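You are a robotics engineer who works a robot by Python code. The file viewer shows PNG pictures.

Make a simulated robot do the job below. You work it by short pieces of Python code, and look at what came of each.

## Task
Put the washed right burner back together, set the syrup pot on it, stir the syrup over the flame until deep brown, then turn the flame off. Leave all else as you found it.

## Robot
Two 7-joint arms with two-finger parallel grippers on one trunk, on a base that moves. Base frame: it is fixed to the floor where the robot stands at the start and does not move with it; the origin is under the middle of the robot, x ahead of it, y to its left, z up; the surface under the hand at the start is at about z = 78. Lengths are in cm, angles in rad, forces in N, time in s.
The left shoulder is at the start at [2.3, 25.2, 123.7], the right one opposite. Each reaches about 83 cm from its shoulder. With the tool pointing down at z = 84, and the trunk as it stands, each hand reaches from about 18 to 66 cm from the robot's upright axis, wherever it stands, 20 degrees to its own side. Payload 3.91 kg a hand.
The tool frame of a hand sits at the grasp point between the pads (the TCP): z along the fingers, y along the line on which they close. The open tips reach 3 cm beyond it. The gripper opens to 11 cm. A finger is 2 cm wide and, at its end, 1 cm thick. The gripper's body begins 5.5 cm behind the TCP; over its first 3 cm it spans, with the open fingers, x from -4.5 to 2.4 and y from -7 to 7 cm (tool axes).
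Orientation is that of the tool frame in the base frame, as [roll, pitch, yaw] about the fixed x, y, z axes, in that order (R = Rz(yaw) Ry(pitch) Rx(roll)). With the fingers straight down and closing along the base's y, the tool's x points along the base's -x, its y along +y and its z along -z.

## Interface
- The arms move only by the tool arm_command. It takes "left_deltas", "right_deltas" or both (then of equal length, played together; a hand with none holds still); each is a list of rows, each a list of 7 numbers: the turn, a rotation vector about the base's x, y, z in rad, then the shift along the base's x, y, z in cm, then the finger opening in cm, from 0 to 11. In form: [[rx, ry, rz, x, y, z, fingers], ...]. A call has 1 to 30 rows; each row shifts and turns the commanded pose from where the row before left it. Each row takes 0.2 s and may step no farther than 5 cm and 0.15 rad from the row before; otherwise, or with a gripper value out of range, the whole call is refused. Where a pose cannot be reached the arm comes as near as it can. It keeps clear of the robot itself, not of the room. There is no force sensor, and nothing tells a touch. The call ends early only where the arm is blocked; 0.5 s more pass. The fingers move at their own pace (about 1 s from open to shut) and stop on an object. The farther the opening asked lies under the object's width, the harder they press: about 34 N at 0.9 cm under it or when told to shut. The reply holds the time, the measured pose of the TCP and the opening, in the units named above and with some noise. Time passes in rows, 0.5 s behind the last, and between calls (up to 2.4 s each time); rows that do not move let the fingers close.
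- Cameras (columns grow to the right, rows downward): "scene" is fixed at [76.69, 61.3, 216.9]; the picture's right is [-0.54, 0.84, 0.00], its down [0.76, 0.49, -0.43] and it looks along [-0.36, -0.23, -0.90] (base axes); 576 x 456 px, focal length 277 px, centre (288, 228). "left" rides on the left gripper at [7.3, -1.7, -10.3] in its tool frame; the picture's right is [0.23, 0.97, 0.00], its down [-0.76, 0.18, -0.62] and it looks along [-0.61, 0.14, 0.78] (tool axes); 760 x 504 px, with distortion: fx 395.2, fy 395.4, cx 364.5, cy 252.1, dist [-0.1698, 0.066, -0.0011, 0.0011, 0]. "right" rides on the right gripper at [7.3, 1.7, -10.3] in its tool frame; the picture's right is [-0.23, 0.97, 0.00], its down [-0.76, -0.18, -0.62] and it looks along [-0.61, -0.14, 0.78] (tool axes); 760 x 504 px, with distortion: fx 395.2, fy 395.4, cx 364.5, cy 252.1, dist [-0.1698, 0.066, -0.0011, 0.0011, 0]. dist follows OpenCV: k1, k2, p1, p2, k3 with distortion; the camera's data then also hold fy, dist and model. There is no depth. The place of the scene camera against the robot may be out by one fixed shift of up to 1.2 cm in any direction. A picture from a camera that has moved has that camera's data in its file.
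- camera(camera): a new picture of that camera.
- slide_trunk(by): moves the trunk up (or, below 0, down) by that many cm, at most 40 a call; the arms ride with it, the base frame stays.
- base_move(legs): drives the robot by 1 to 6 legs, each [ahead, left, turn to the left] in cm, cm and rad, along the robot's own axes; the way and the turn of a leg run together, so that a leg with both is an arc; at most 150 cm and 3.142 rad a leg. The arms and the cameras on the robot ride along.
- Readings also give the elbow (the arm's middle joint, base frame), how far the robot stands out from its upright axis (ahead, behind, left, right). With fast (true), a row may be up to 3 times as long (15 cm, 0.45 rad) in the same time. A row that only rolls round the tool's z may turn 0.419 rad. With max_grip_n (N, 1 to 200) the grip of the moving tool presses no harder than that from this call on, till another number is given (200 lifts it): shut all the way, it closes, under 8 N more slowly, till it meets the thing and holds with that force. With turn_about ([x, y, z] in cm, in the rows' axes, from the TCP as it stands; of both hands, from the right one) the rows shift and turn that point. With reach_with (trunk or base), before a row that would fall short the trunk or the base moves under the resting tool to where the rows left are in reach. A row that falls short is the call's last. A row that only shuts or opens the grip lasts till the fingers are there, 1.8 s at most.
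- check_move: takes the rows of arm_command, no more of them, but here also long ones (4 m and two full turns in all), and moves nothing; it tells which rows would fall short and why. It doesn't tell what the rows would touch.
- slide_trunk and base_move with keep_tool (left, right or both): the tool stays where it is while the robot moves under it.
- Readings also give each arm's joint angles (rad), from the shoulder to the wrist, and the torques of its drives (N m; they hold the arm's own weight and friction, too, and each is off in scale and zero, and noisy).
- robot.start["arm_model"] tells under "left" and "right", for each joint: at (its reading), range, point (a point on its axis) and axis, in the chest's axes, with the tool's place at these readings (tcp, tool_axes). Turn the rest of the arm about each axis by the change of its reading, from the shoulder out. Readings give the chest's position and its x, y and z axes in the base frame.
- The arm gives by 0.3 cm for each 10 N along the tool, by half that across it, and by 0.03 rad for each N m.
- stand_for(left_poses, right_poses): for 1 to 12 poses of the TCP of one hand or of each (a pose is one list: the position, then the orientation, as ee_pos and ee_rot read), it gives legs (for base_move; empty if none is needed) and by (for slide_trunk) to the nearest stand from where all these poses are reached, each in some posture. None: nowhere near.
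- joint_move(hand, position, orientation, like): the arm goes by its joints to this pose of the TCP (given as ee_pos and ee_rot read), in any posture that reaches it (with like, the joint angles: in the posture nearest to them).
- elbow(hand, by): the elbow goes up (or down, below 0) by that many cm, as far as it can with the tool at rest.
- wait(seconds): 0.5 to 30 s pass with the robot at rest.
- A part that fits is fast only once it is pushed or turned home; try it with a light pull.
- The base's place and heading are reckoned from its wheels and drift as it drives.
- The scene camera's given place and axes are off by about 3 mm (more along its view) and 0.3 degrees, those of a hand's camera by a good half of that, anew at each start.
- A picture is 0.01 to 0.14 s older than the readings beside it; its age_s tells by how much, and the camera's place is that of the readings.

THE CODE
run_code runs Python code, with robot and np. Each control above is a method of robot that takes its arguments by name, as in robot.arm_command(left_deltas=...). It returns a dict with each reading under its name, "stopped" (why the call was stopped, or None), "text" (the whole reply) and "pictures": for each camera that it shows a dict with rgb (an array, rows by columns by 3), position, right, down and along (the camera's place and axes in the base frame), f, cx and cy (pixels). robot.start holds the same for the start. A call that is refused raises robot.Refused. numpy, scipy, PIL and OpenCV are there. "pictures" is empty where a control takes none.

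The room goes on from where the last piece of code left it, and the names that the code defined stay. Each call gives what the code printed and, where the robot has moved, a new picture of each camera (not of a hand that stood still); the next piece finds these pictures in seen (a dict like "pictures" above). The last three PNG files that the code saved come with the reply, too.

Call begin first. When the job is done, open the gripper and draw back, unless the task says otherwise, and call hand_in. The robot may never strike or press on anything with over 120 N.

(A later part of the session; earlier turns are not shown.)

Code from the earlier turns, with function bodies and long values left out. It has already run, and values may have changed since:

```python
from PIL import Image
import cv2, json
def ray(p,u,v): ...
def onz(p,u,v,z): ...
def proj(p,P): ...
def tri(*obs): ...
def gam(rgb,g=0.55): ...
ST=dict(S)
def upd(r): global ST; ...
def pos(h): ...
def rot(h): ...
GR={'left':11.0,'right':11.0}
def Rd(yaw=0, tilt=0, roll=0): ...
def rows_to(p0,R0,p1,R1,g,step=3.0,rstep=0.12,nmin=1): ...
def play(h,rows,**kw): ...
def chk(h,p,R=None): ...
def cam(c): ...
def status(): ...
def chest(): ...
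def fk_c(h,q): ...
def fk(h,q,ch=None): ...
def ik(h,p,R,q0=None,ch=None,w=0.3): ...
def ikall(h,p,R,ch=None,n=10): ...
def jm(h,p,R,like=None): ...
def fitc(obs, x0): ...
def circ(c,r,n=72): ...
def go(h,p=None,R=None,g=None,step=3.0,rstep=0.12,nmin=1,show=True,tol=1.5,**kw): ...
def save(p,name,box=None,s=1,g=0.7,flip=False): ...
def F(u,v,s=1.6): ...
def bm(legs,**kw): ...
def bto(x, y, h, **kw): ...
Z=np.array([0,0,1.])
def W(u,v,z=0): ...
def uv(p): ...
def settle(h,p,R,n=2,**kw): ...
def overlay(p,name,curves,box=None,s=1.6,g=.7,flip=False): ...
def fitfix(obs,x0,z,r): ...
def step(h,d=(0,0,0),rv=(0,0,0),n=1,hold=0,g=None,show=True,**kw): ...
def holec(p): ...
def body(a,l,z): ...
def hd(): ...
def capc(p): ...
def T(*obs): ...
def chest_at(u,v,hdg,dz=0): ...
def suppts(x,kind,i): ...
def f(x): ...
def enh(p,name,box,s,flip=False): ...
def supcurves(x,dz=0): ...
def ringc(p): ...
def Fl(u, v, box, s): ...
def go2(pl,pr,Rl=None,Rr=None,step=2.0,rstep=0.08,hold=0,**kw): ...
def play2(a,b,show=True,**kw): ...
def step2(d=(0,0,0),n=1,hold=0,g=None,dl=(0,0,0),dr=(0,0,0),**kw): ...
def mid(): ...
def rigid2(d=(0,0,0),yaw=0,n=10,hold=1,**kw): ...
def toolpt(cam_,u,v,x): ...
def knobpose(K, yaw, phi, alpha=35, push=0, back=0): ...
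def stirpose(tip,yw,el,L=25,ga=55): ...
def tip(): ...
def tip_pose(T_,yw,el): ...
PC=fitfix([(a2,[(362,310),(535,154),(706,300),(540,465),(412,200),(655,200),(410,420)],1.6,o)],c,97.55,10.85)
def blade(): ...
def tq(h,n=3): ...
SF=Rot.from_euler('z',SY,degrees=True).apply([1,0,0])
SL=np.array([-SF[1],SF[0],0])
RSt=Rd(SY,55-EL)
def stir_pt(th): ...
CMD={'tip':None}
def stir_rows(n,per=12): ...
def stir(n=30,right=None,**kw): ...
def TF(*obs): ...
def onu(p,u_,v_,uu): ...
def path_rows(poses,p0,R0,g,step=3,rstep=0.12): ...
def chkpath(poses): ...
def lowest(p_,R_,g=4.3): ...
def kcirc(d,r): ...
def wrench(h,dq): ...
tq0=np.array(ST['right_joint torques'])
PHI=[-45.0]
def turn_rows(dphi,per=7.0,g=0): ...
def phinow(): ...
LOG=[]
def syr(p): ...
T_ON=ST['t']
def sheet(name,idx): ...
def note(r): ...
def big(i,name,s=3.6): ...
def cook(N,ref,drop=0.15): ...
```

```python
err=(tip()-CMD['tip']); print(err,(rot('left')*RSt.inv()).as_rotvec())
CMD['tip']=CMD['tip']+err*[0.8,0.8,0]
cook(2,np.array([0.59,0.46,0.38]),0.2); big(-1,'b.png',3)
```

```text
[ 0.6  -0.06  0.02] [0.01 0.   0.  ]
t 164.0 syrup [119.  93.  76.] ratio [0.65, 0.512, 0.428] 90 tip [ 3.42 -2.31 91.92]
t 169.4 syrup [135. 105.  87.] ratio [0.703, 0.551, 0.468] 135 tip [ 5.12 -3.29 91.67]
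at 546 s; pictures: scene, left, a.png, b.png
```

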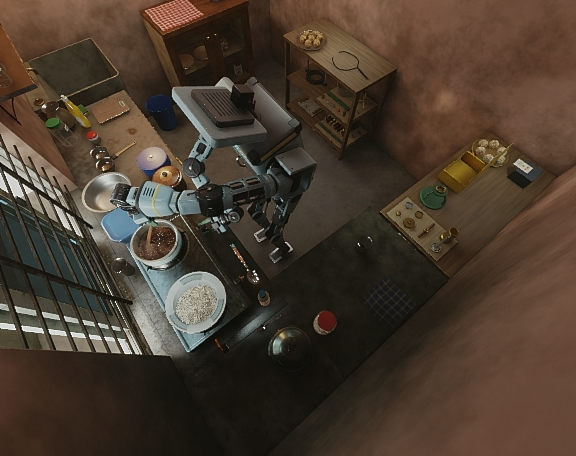

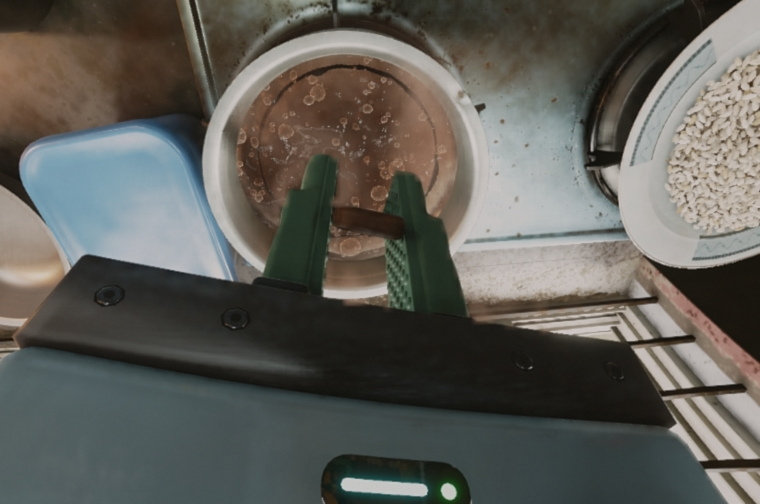

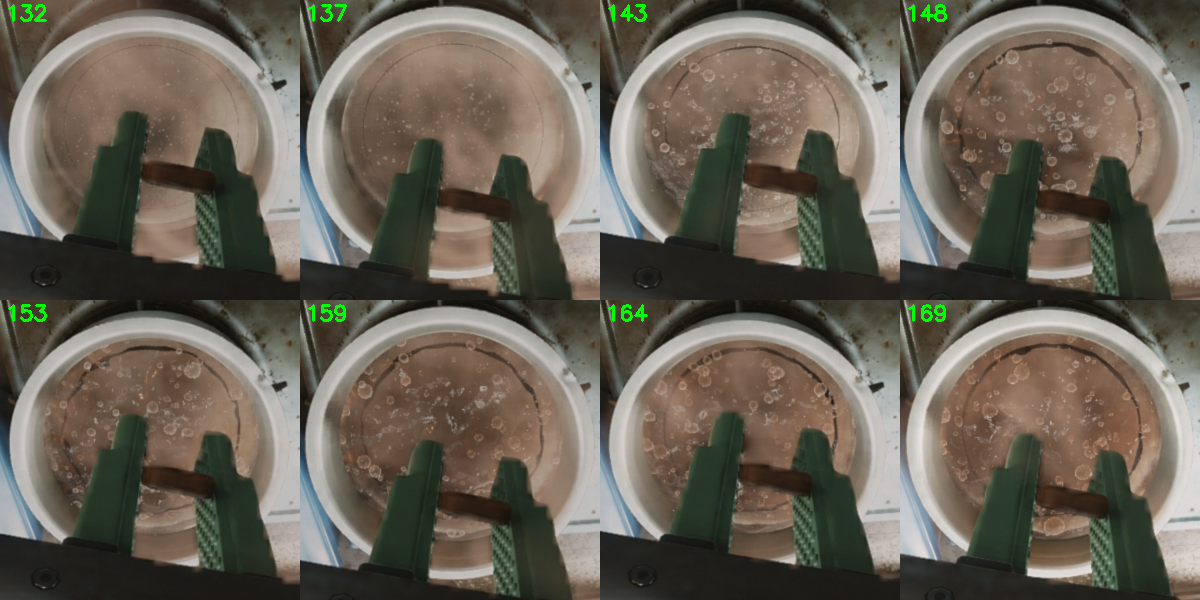

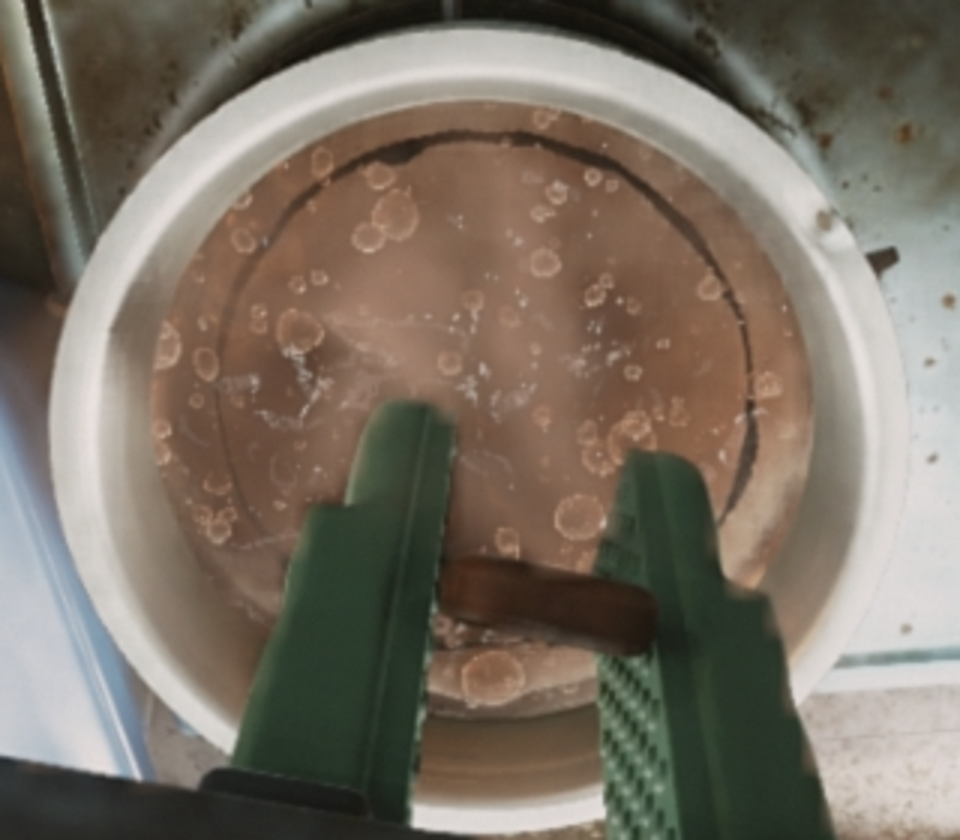

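```python
def syr2(p):
    pts=np.array([PC+r*(np.cos(a)*SF+np.sin(a)*SL)+Z*91.8 for r in np.arange(0.5,7,0.4) for a in np.linspace(0,2*np.pi,90)])
    q=proj(p,pts); m=(q[:,1]<148)|((q[:,0]<275)&(q[:,1]<200))|((q[:,0]>340)&(q[:,0]<383)&(q[:,1]<190))
    o_=np.array(p['position']); t_=(97.55-o_[2])/(pts[:,2]-o_[2]); at=o_+(pts-o_)*t_[:,None]; m&=np.linalg.norm((at-PC)[:,:2],axis=1)<8.8
    q=q[m].round().astype(int); v=p['rgb'][q[:,1],q[:,0]].astype(float); i=np.argsort(v[:,2]); n=len(i)
    return v[i[int(.08*n):int(.3*n)]].mean(0)
def note(r):
    p=cam('left'); c,rm,n=syr(p); c=syr2(p); LOG.append((ST['t'],c,p)); k=c/rm
    print('t %.1f'%(ST['t']-T_ON),'syrup',c.round(),'ratio',k.round(3).tolist(),'B/R %.2f'%(c[2]/c[0]),'tip',tip()-PC,'tq',ST['left_joint torques'][:3]); return k
ZT=91.52
cook(3,np.array([0.55,0.42,0.33]),0.25); big(-1,'b.png',3)
for t,c,p in LOG[-12:-3]:
    c=syr2(p); print('%.0f'%(t-T_ON),(c/syr(p)[1]).round(3),'B/R %.2f'%(c[2]/c[0]))
```

```text
t 174.6 syrup [87. 61. 46.] ratio [0.453, 0.322, 0.25] B/R 0.53 tip [ 3.46 -2.22 91.61] tq [21.28, 1.67, 6.11]
t 180.2 syrup [91. 64. 49.] ratio [0.482, 0.342, 0.267] B/R 0.53 tip [ 5.19 -3.67 91.48] tq [21.66, 1.89, 4.84]
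t 185.6 syrup [84. 56. 41.] ratio [0.436, 0.289, 0.219] B/R 0.49 tip [ 3.51 -2.26 91.56] tq [21.05, 1.86, 6.26]
127 [0.6  0.51 0.44] B/R 0.69
132 [0.53 0.44 0.38] B/R 0.69
137 [0.64 0.53 0.46] B/R 0.68
143 [0.58 0.48 0.41] B/R 0.69
148 [0.58 0.46 0.39] B/R 0.64
153 [0.61 0.48 0.4 ] B/R 0.63
159 [0.52 0.39 0.32] B/R 0.59
164 [0.6  0.47 0.38] B/R 0.61
169 [0.62 0.47 0.39] B/R 0.60
at 562 s; pictures: scene, left, a.png, b.png
```

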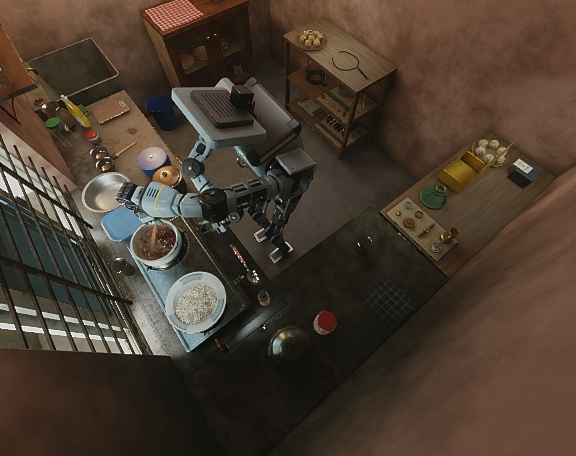

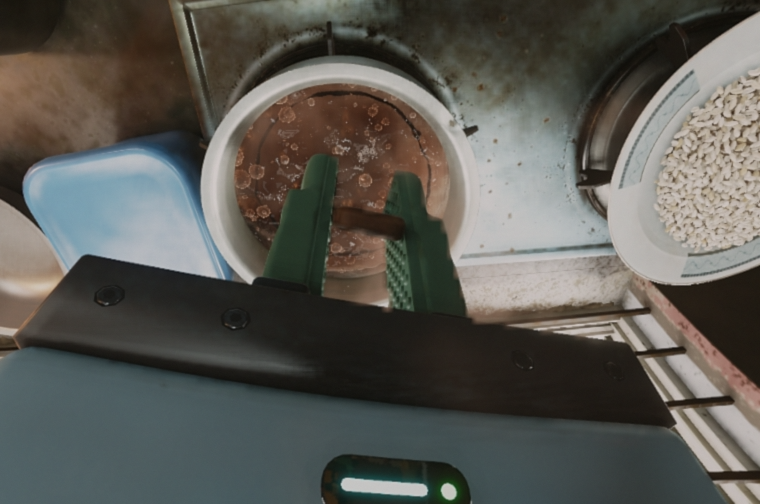

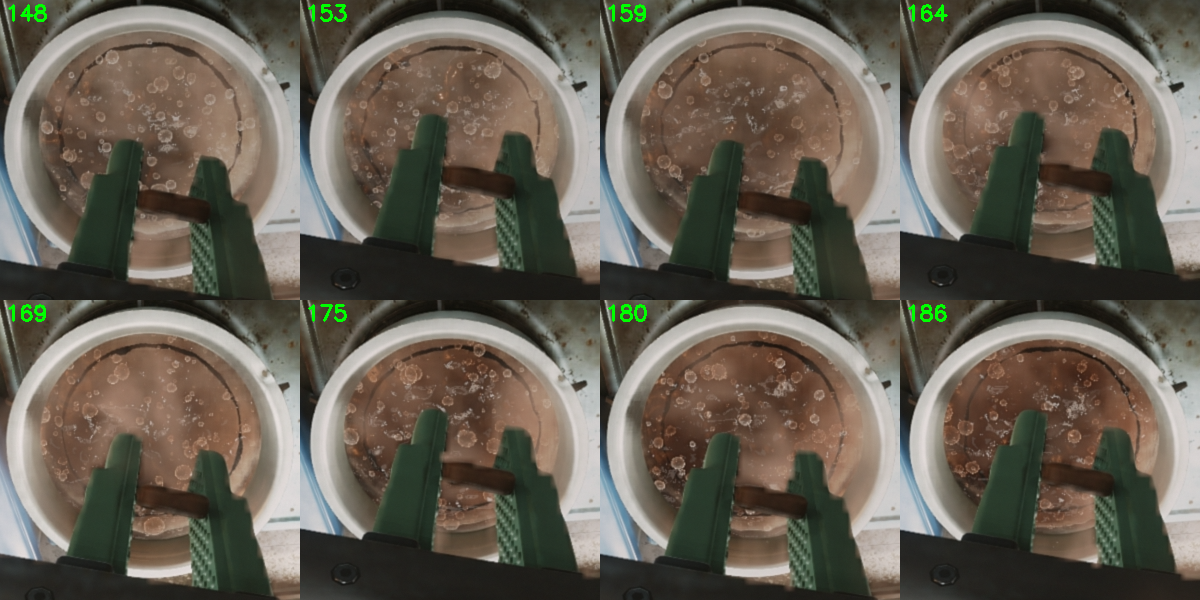

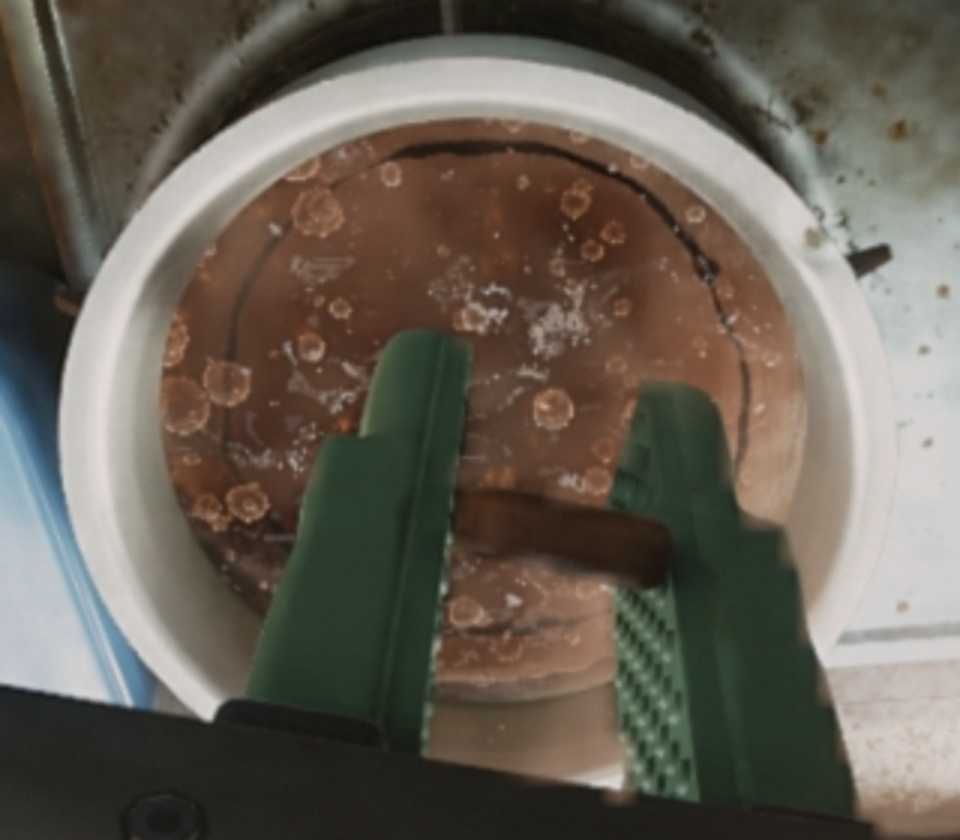

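```python
cook(2,np.array([0.44,0.29,0.22]),0.35); big(-1,'b.png',3)
```

```text
t 190.9 syrup [63. 37. 25.] ratio [0.342, 0.206, 0.145] B/R 0.41 tip [ 5.2  -3.63 91.5 ] tq [21.57, 1.48, 4.7]
t 196.3 syrup [94. 63. 47.] ratio [0.516, 0.351, 0.271] B/R 0.50 tip [ 3.4  -2.44 91.6 ] tq [21.19, 1.88, 5.85]
at 573 s; pictures: scene, a.png, b.png
```

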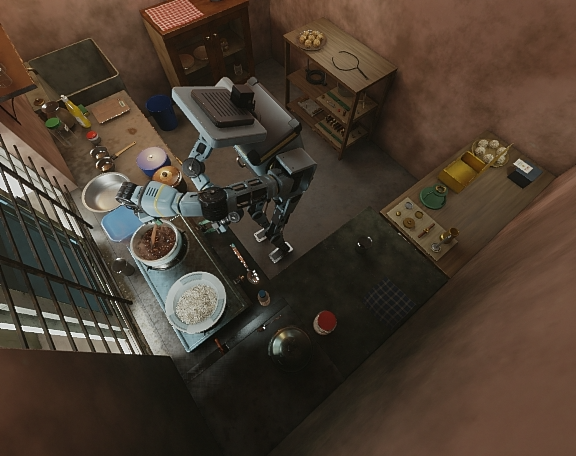

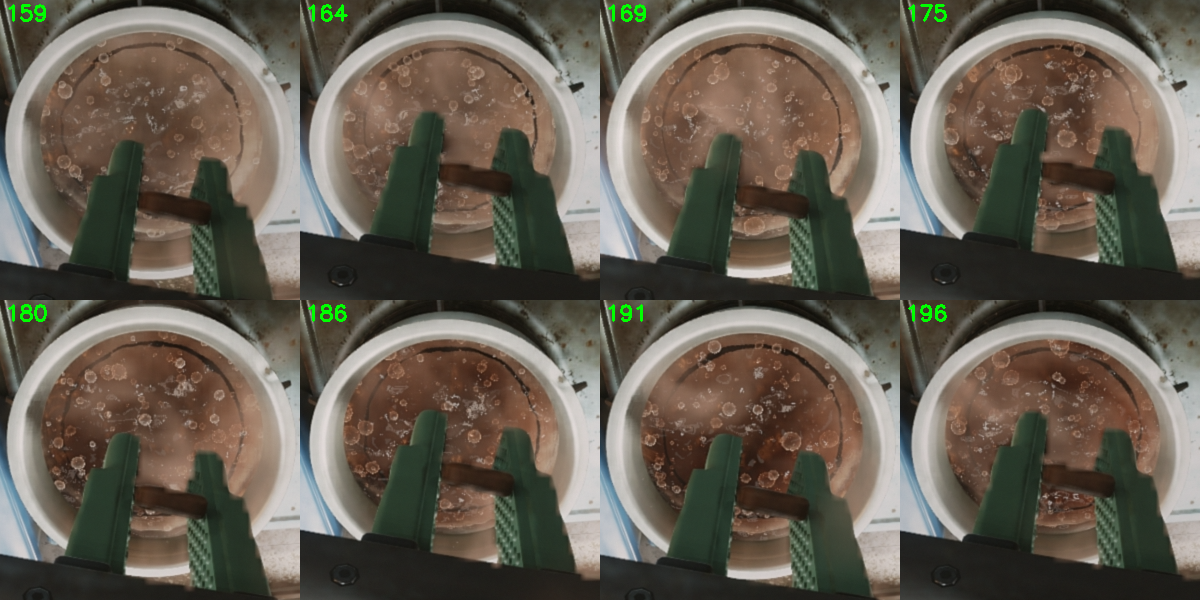

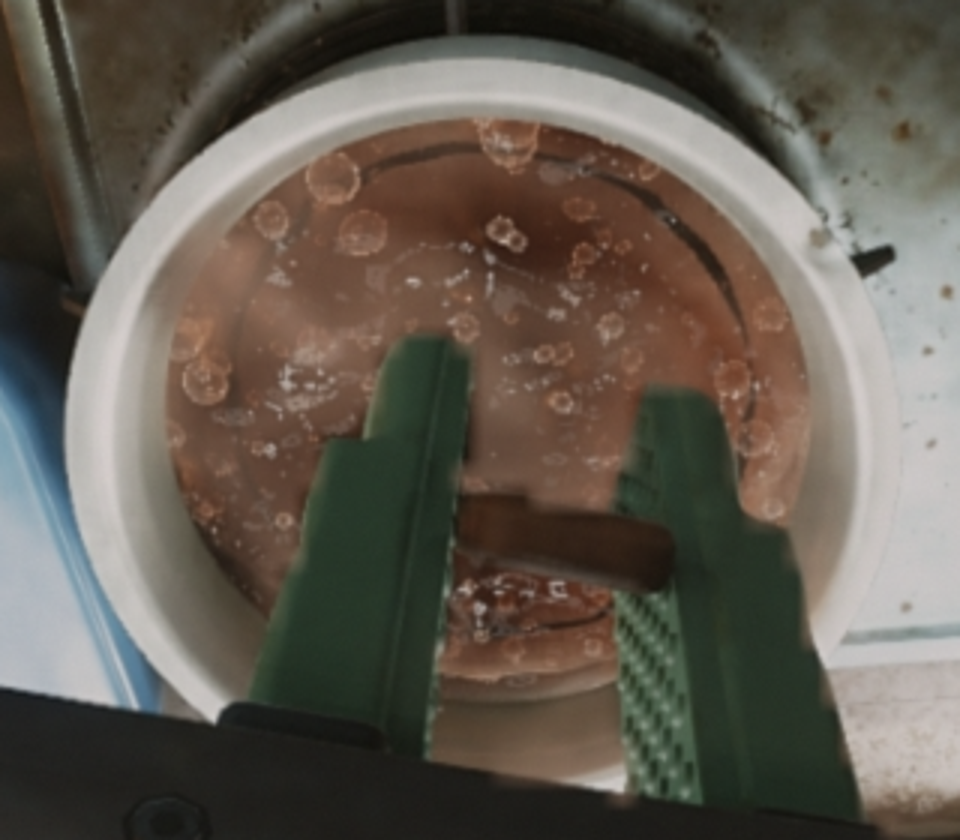

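```python
gx,gy=np.meshgrid(np.linspace(-7,7,71),np.linspace(-7,7,71)); GP=PC+gx[...,None]*SF+gy[...,None]*SL+Z*91.8
def rect(p):
    pts=GP.reshape(-1,3); q=proj(p,pts)
    m=(q[:,1]<146)|((q[:,0]<272)&(q[:,1]<215))|((q[:,0]>342)&(q[:,0]<382)&(q[:,1]<195))
    o_=np.array(p['position']); t_=(97.55-o_[2])/(pts[:,2]-o_[2]); at=o_+(pts-o_)*t_[:,None]; m&=np.linalg.norm((at-PC)[:,:2],axis=1)<8.8
    m&=np.linalg.norm((pts-PC)[:,:2],axis=1)<6.8
    im=cv2.medianBlur(np.ascontiguousarray(p['rgb']),9); q=q.round().astype(int)
    return im[q[:,1].clip(0,503),q[:,0].clip(0,759)][m].astype(float)/syr(p)[1]*185
def dark(p):
    v=rect(p); i=np.argsort(v[:,2]); return v[i[:max(5,len(i)//20)]].mean(0).round()
def lap(n=12):
    stir(n); p=cam('left'); LOG.append((ST['t'],None,p)); print('%.1f'%(ST['t']-T_ON),dark(p))
lap(); lap(); lap()
for t,c,p in LOG[-22:-3]: print('%.0f'%(t-T_ON),dark(p),end=' | ')
sheet('a.png',range(len(LOG)-8,len(LOG))); big(-1,'b.png',3)
```

```text
199.2 [72. 47. 37.]
202.1 [72. 41. 30.]
205.0 [68. 40. 29.]
100 [96. 80. 69.] | 106 [100.  82.  71.] | 111 [86. 72. 63.] | 116 [94. 78. 68.] | 121 [100.  84.  72.] | 127 [103.  86.  75.] | 132 [88. 74. 64.] | 137 [107.  88.  75.] | 143 [94. 78. 67.] | 148 [90. 69. 56.] | 153 [100.  77.  62.] | 159 [96. 70. 54.] | 164 [102.  78.  64.] | 169 [105.  77.  61.] | 175 [75. 51. 39.] | 180 [81. 54. 41.] | 186 [70. 42. 29.] | 191 [53. 32. 23.] | 196 [67. 39. 27.] |
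at 582 s; pictures: scene, left, a.png, b.png
```

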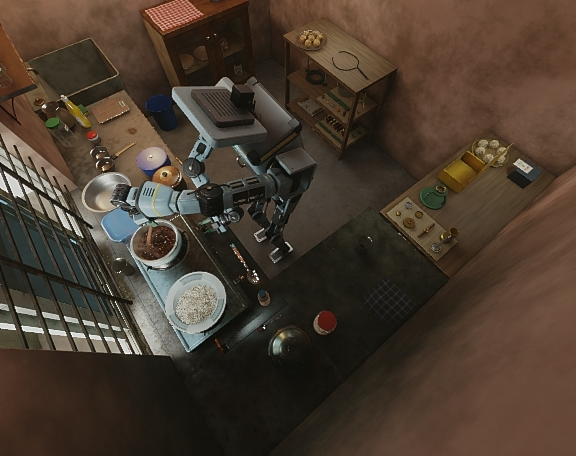

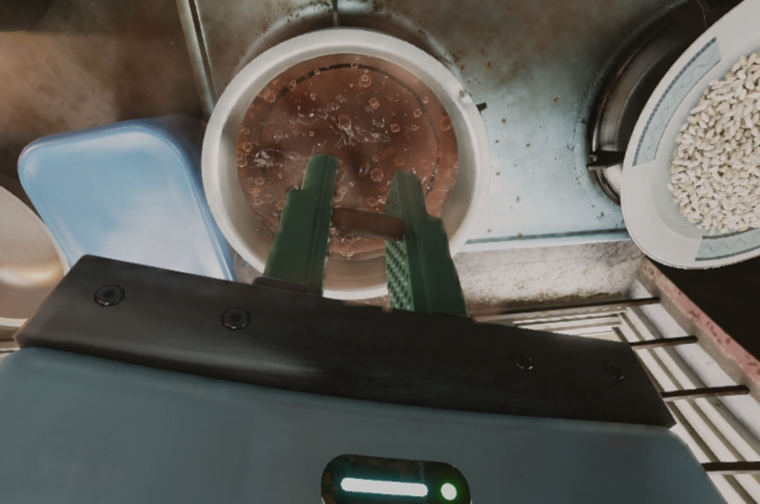

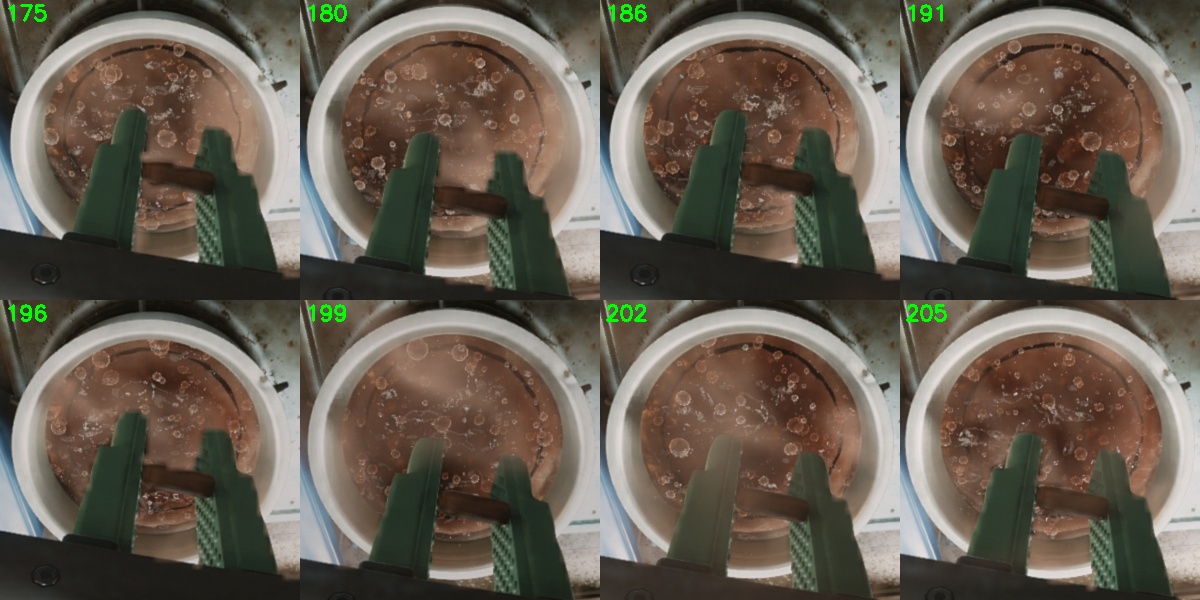

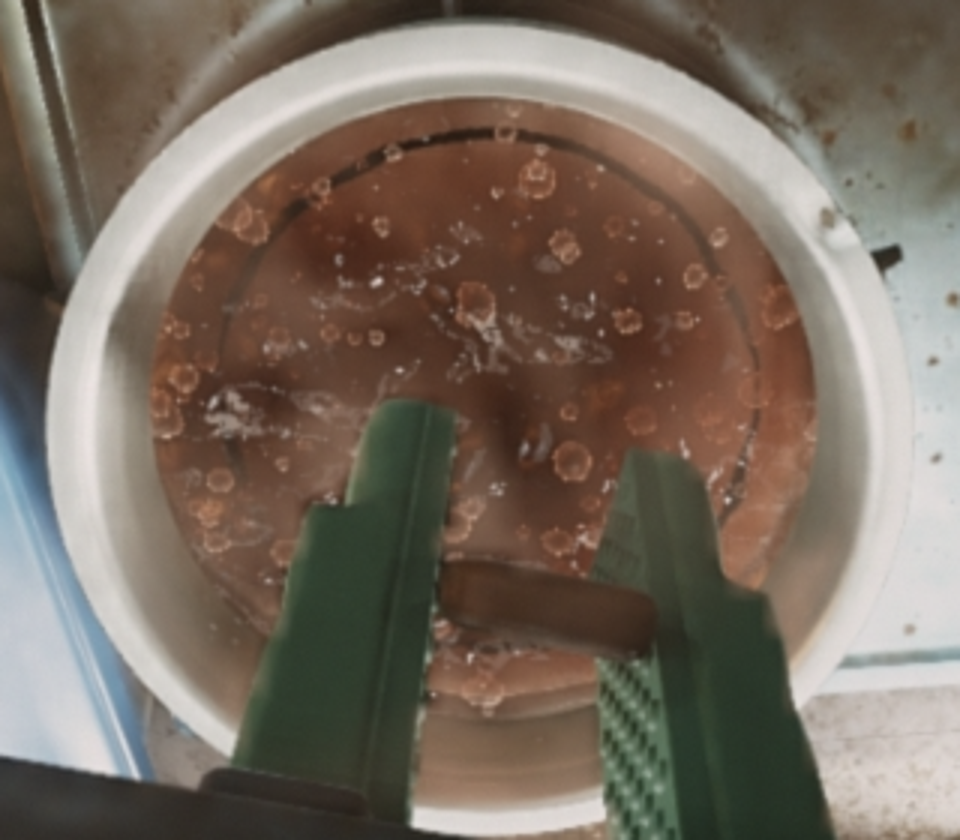

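```python
SLOG=[]
def sdark(p):
    a=p['rgb']; yy,xx=np.mgrid[225:265,138:178]; m=((xx-157.5)/17)**2+((yy-244)/15)**2<1
    v=a[225:265,138:178][m].astype(float); i=np.argsort(v[:,2]); n=len(i)
    plate=np.median(a[290:315,185:210].reshape(-1,3),0)
    return (v[i[int(.05*n):int(.35*n)]].mean(0)/plate*170).round()
def lap(n=12):
    stir(n); p=cam('left'); s_=cam('scene'); LOG.append((ST['t'],None,p)); SLOG.append((ST['t'],s_)); print('%.1f'%(ST['t']-T_ON),dark(p),'scene',sdark(s_))
SLOG.append((ST['t'],seen['scene'])); print(sdark(seen['scene']))
for i in range(4): lap()
def ssheet(name,n=8):
    ims=[cv2.resize(p['rgb'][213:273,127:187],None,fx=5,fy=5,interpolation=cv2.INTER_CUBIC) for t,p in SLOG[-n:]]
    for a,(t,p) in zip(ims,SLOG[-n:]): cv2.putText(a,'%.0f'%(t-T_ON),(5,20),0,0.7,(0,255,0),2)
    while len(ims)%4: ims.append(np.zeros_like(ims[0]))
    Image.fromarray(np.vstack([np.hstack(ims[i:i+4]) for i in range(0,len(ims),4)])).save(name)
sheet('a.png',range(len(LOG)-8,len(LOG))); ssheet('b.png')
```

```text
[52. 31. 22.]
207.9 [67. 37. 26.] scene [60. 38. 28.]
210.8 [70. 37. 26.] scene [71. 45. 34.]
213.8 [64. 35. 25.] scene [70. 46. 36.]
216.7 [88. 65. 45.] scene [60. 39. 29.]
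at 594 s; pictures: scene, a.png, b.png
```

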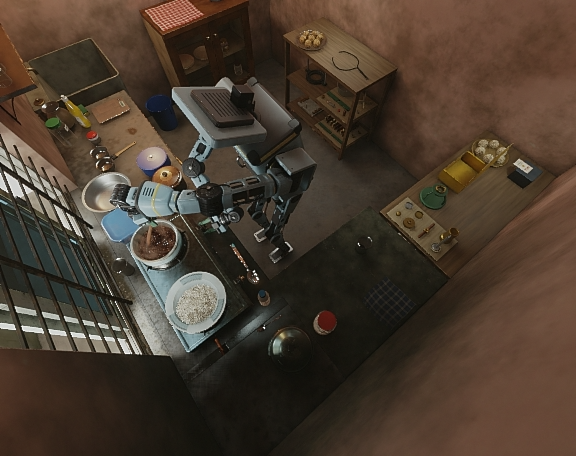

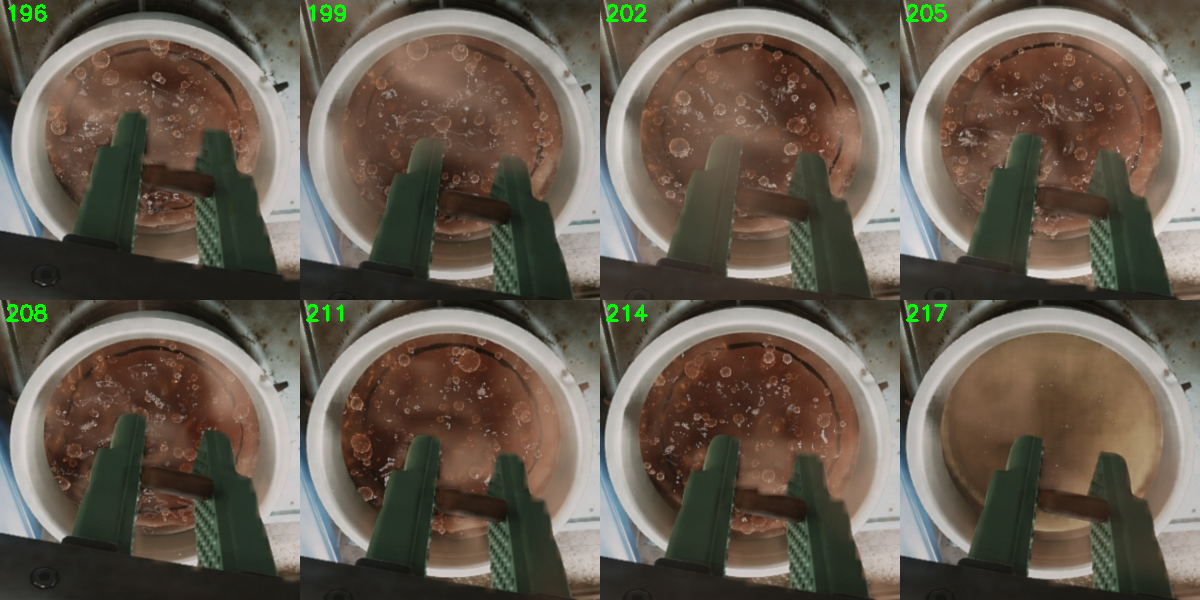

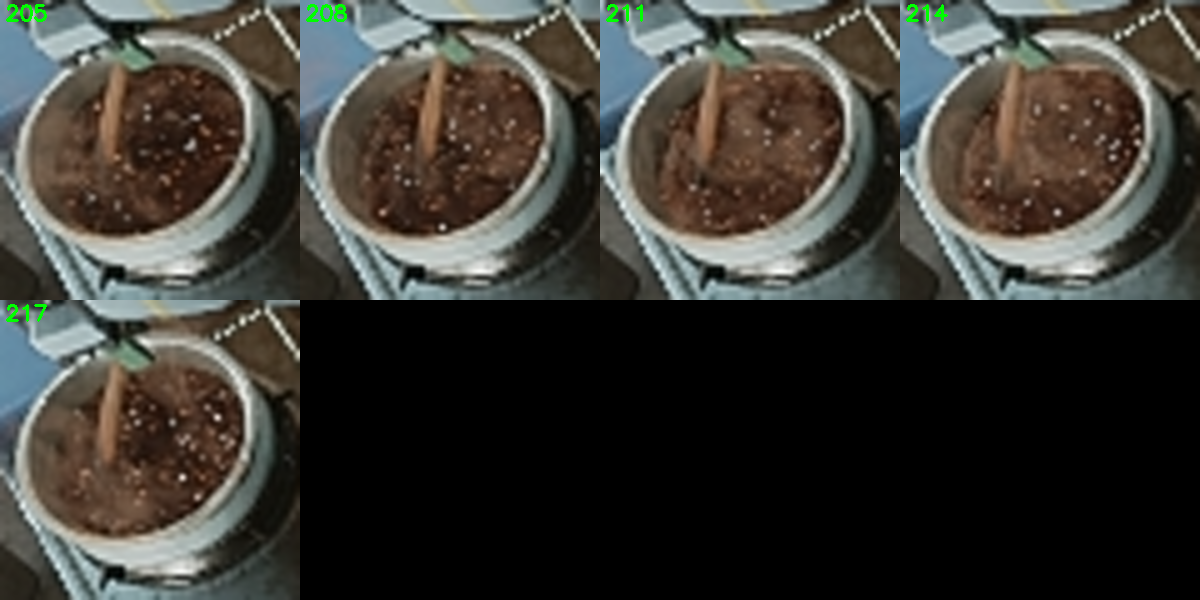

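```python
lap()
gx2,gy2=np.meshgrid(np.linspace(-9,9,91),np.linspace(-9,9,91)); GP2=(PC+gx2[...,None]*SF+gy2[...,None]*SL+Z*91.8).reshape(-1,3)
def rect2(p):
    q=proj(p,GP2)
    m=(q[:,1]<148)|((q[:,0]<270)&(q[:,1]<225))|((q[:,0]>342)&(q[:,0]<382)&(q[:,1]<195))|((q[:,0]>430)&(q[:,1]<205))
    o_=np.array(p['position']); t_=(97.55-o_[2])/(GP2[:,2]-o_[2]); at=o_+(GP2-o_)*t_[:,None]; m&=np.linalg.norm((at-PC)[:,:2],axis=1)<8.9
    m&=np.linalg.norm((GP2-PC)[:,:2],axis=1)<8.8
    im=cv2.medianBlur(np.ascontiguousarray(p['rgb']),7); q=q.round().astype(int)
    v=im[q[:,1].clip(0,503),q[:,0].clip(0,759)].astype(float)/syr(p)[1]*185; v[~m]=np.nan; return v
fr=[(t-T_ON,rect2(p)) for t,c,p in LOG if t-T_ON>98]
for t,v in fr:
    v=v[~np.isnan(v[:,0])]; sat=v[:,1]/v[:,0]
    # green level at fixed red levels (lower envelope): less steam -> lower green
    out=[]
    for lo,hi in((55,75),(75,95),(95,115),(115,135)):
        m=(v[:,0]>lo)&(v[:,0]<=hi); out.append('%.3f'%np.percentile(sat[m],10) if m.sum()>30 else '  -  ')
    print('%.0f'%t,'G/R p3 %.3f p20 %.3f'%tuple(np.percentile(sat,[3,20])),'B/R p3 %.3f'%np.percentile(v[:,2]/v[:,0],3),'R p5/50',np.percentile(v[:,0],[5,50]).round(),out)
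big(-1,'a.png',3)
```

```text
219.9 [56. 33. 24.] scene [54. 32. 22.]
100 G/R p3 0.831 p20 0.839 B/R p3 0.713 R p5/50 [ 97. 122.] ['  -  ', '0.832', '0.833', '0.838']
106 G/R p3 0.820 p20 0.831 B/R p3 0.705 R p5/50 [102. 120.] ['  -  ', '  -  ', '0.821', '0.829']
111 G/R p3 0.834 p20 0.844 B/R p3 0.715 R p5/50 [ 95. 126.] ['  -  ', '0.836', '0.839', '0.836']
116 G/R p3 0.824 p20 0.835 B/R p3 0.708 R p5/50 [ 99. 125.] ['  -  ', '0.829', '0.827', '0.834']
121 G/R p3 0.827 p20 0.836 B/R p3 0.717 R p5/50 [101. 132.] ['  -  ', '0.833', '0.832', '0.830']
127 G/R p3 0.826 p20 0.837 B/R p3 0.718 R p5/50 [108. 136.] ['  -  ', '  -  ', '0.832', '0.828']
132 G/R p3 0.825 p20 0.834 B/R p3 0.718 R p5/50 [ 98. 137.] ['  -  ', '0.827', '0.832', '0.829']
137 G/R p3 0.815 p20 0.824 B/R p3 0.698 R p5/50 [105. 140.] ['  -  ', '  -  ', '0.817', '0.823']
143 G/R p3 0.814 p20 0.830 B/R p3 0.691 R p5/50 [100. 128.] ['  -  ', '0.819', '0.814', '0.823']
148 G/R p3 0.757 p20 0.794 B/R p3 0.608 R p5/50 [ 89. 133.] ['  -  ', '0.740', '0.760', '0.785']
153 G/R p3 0.756 p20 0.776 B/R p3 0.604 R p5/50 [ 91. 120.] ['0.774', '0.755', '0.759', '0.770']
159 G/R p3 0.735 p20 0.766 B/R p3 0.575 R p5/50 [ 96. 119.] ['  -  ', '0.748', '0.739', '0.768']
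164 G/R p3 0.751 p20 0.769 B/R p3 0.595 R p5/50 [101. 123.] ['  -  ', '0.749', '0.756', '0.763']
169 G/R p3 0.724 p20 0.748 B/R p3 0.562 R p5/50 [ 99. 124.] ['  -  ', '0.735', '0.729', '0.736']
175 G/R p3 0.664 p20 0.710 B/R p3 0.480 R p5/50 [ 71. 103.] ['0.694', '0.663', '0.709', '0.731']
180 G/R p3 0.642 p20 0.691 B/R p3 0.466 R p5/50 [ 75. 105.] ['0.619', '0.652', '0.683', '0.721']
186 G/R p3 0.604 p20 0.657 B/R p3 0.428 R p5/50 [70. 91.] ['0.586', '0.630', '0.668', '0.693']
191 G/R p3 0.574 p20 0.638 B/R p3 0.395 R p5/50 [ 56. 105.] ['0.578', '0.585', '0.651', '0.687']
196 G/R p3 0.596 p20 0.669 B/R p3 0.421 R p5/50 [ 75. 106.] ['0.565', '0.607', '0.657', '0.683']
199 G/R p3 0.657 p20 0.699 B/R p3 0.508 R p5/50 [ 91. 115.] ['0.633', '0.668', '0.673', '0.688']
202 G/R p3 0.570 p20 0.651 B/R p3 0.407 R p5/50 [ 71. 108.] ['0.547', '0.578', '0.648', '0.712']
205 G/R p3 0.592 p20 0.635 B/R p3 0.431 R p5/50 [72. 92.] ['0.578', '0.617', '0.623', '0.643']
208 G/R p3 0.543 p20 0.591 B/R p3 0.370 R p5/50 [62. 89.] ['0.542', '0.563', '0.621', '0.645']
211 G/R p3 0.525 p20 0.577 B/R p3 0.359 R p5/50 [64. 93.] ['0.524', '0.541', '0.573', '0.651']
214 G/R p3 0.524 p20 0.567 B/R p3 0.353 R p5/50 [63. 89.] ['0.541', '0.529', '0.581', '0.640']
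217 G/R p3 0.729 p20 0.741 B/R p3 0.505 R p5/50 [ 90. 126.] ['  -  ', '0.728', '0.729', '0.748']
220 G/R p3 0.563 p20 0.616 B/R p3 0.395 R p5/50 [ 68. 108.] ['0.551', '0.587', '0.588', '0.673']
at 597 s; pictures: scene, left, a.png
```

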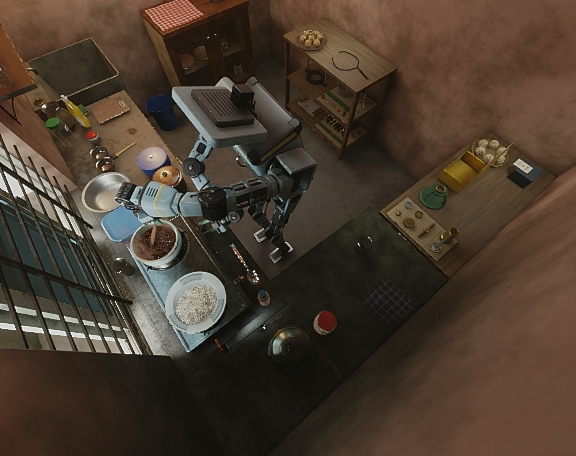

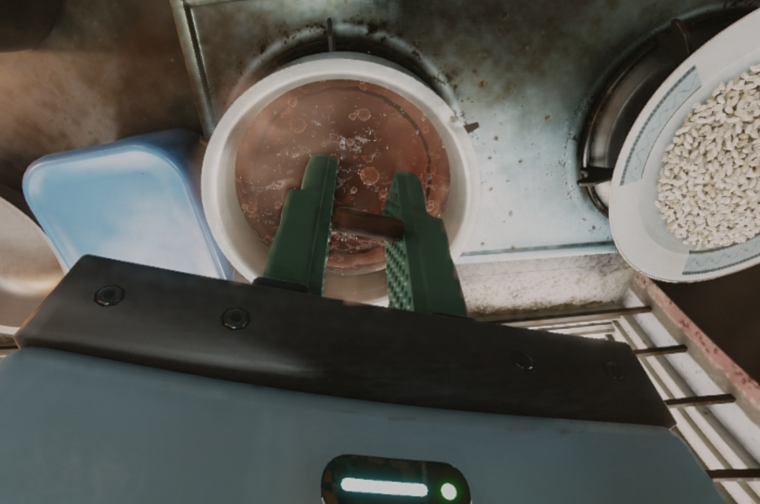

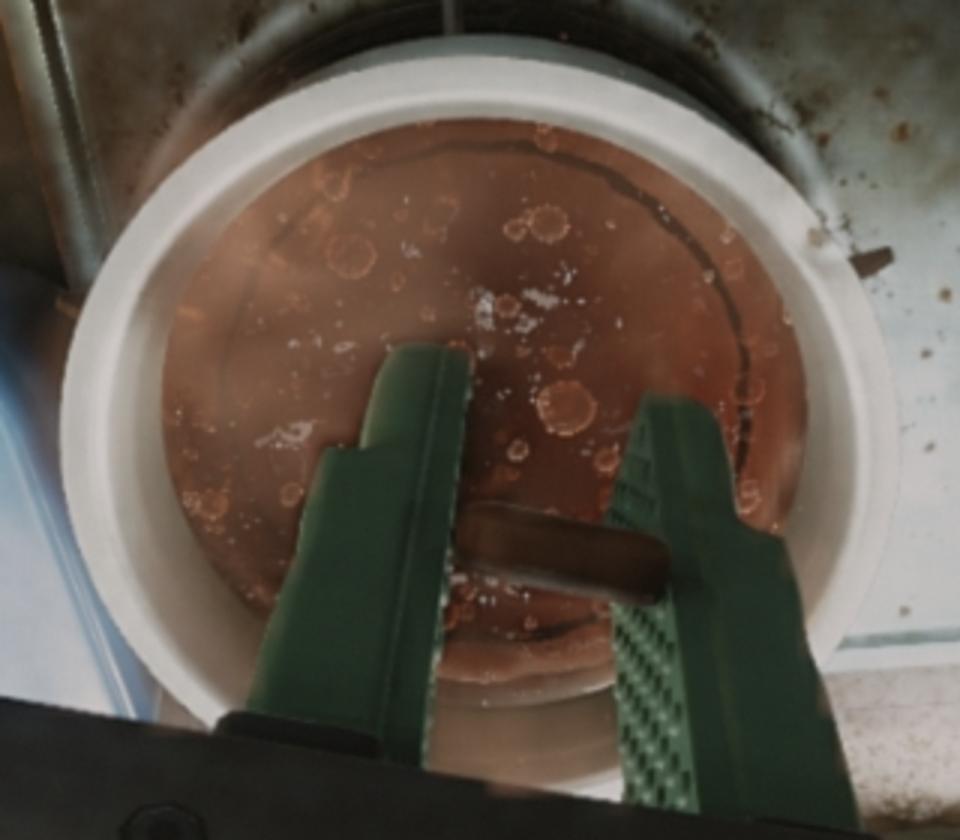

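```python
def hue(p):
    v=rect2(p); v=v[~np.isnan(v[:,0])]; sat=v[:,1]/v[:,0]; i=np.argsort(sat)[:len(sat)//25]
    return 'G/R p3 %.3f p20 %.3f'%tuple(np.percentile(sat,[3,20])),'reddest',v[i].mean(0).round(),'R p5/50',np.percentile(v[:,0],[5,50]).round()
def lap(n=12):
    stir(n); p=cam('left'); s_=cam('scene'); LOG.append((ST['t'],None,p)); SLOG.append((ST['t'],s_)); print('%.1f'%(ST['t']-T_ON),dark(p),'scene',sdark(s_),*hue(p))
for i in range(4): lap()
sheet('a.png',range(len(LOG)-8,len(LOG))); ssheet('b.png')
```

```text
223.0 [62. 35. 26.] scene [45. 26. 18.] G/R p3 0.500 p20 0.629 reddest [83. 40. 28.] R p5/50 [ 64. 104.]
225.8 [71. 38. 26.] scene [44. 26. 17.] G/R p3 0.516 p20 0.607 reddest [88. 44. 30.] R p5/50 [75. 96.]
228.8 [63. 36. 26.] scene [52. 31. 22.] G/R p3 0.549 p20 0.594 reddest [83. 45. 31.] R p5/50 [64. 89.]
231.5 [57. 28. 19.] scene [53. 33. 24.] G/R p3 0.488 p20 0.530 reddest [61. 29. 20.] R p5/50 [52. 74.]
at 608 s; pictures: scene, a.png, b.png
```

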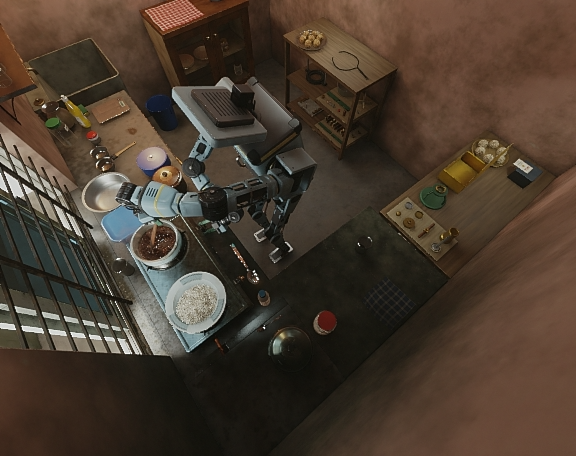

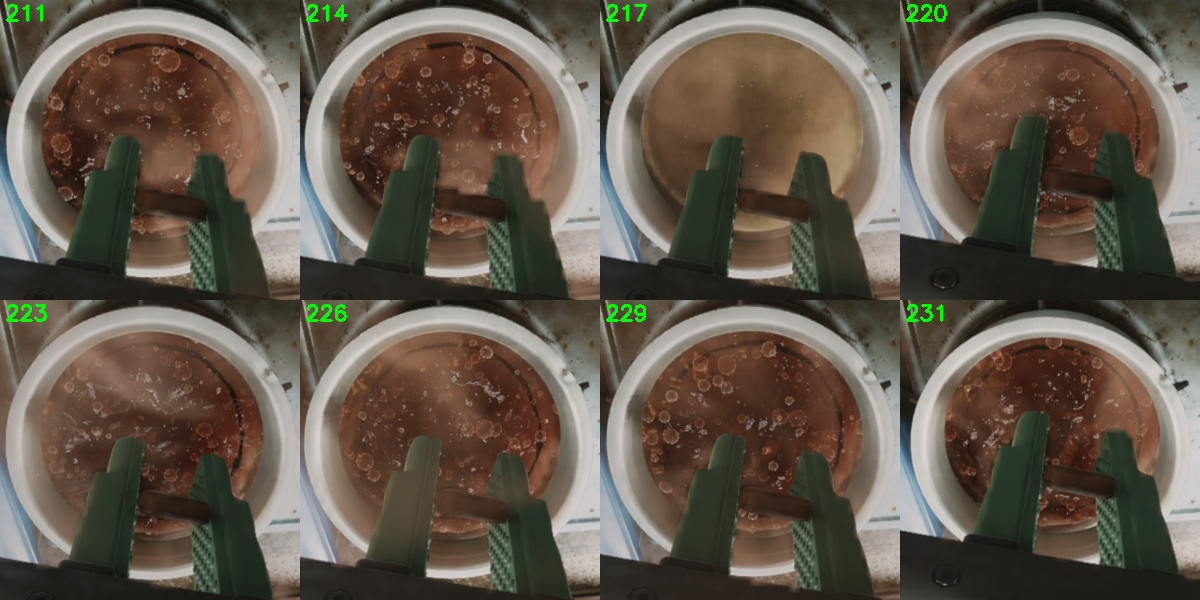

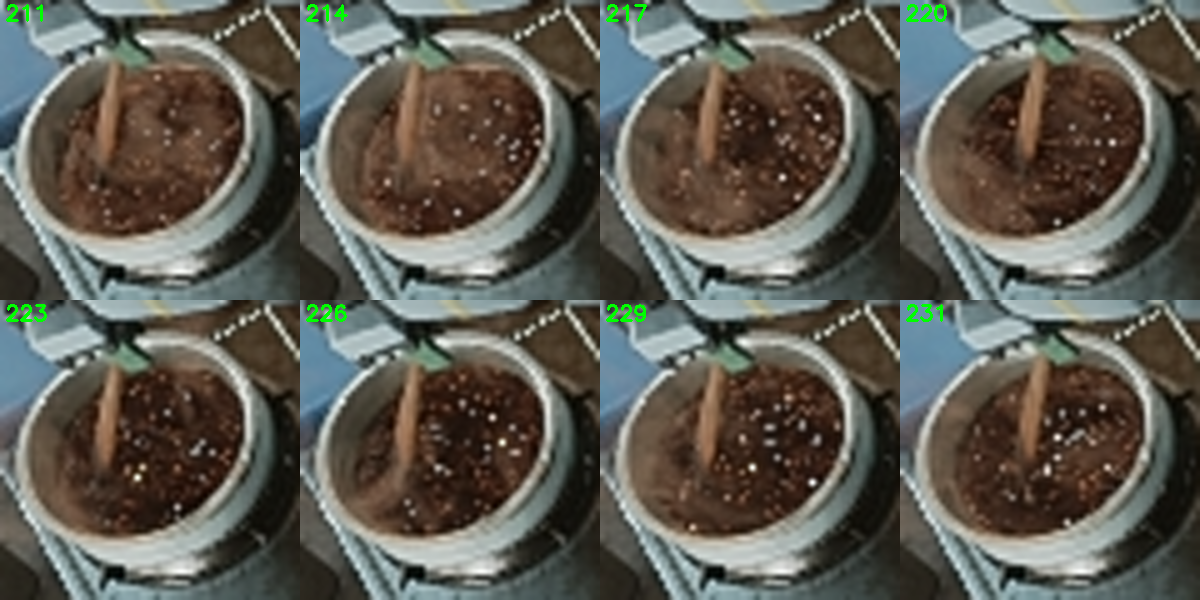

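```python
lap(); lap()
GR['right']=0
r=stir(24,turn_rows(-92.5,7)); T_OFF=ST['t']
print(PHI,phinow(),wrench('right',np.array(ST['right_joint torques'])-tq0),ST['right_gripper_width'])
n7=cam('right'); save(n7,'c.png',s=1.5,g=.55,flip=True)
for i in range(3): lap()
sheet('a.png',range(len(LOG)-8,len(LOG))); ssheet('b.png')
```

```text
234.5 [61. 32. 23.] scene [60. 39. 29.] G/R p3 0.509 p20 0.610 reddest [74. 37. 25.] R p5/50 [56. 92.]
237.4 [95. 70. 50.] scene [59. 38. 29.] G/R p3 0.730 p20 0.744 reddest [98. 71. 52.] R p5/50 [ 94. 122.]
[-46.499999999999986] -45.67046737362404 F(along,left,up)=[3.14 5.44 7.5 ] Tccw=-0.27 4.25
246.0 [119.  96.  78.] scene [78. 60. 48.] G/R p3 0.801 p20 0.808 reddest [127. 101.  83.] R p5/50 [ 99. 138.]
249.1 [109.  87.  69.] scene [86. 67. 53.] G/R p3 0.793 p20 0.801 reddest [119.  94.  76.] R p5/50 [109. 140.]
252.2 [97. 76. 57.] scene [82. 64. 50.] G/R p3 0.761 p20 0.772 reddest [109.  83.  65.] R p5/50 [ 93. 119.]
at 629 s; pictures: scene, right, left, c.png, a.png, b.png
```

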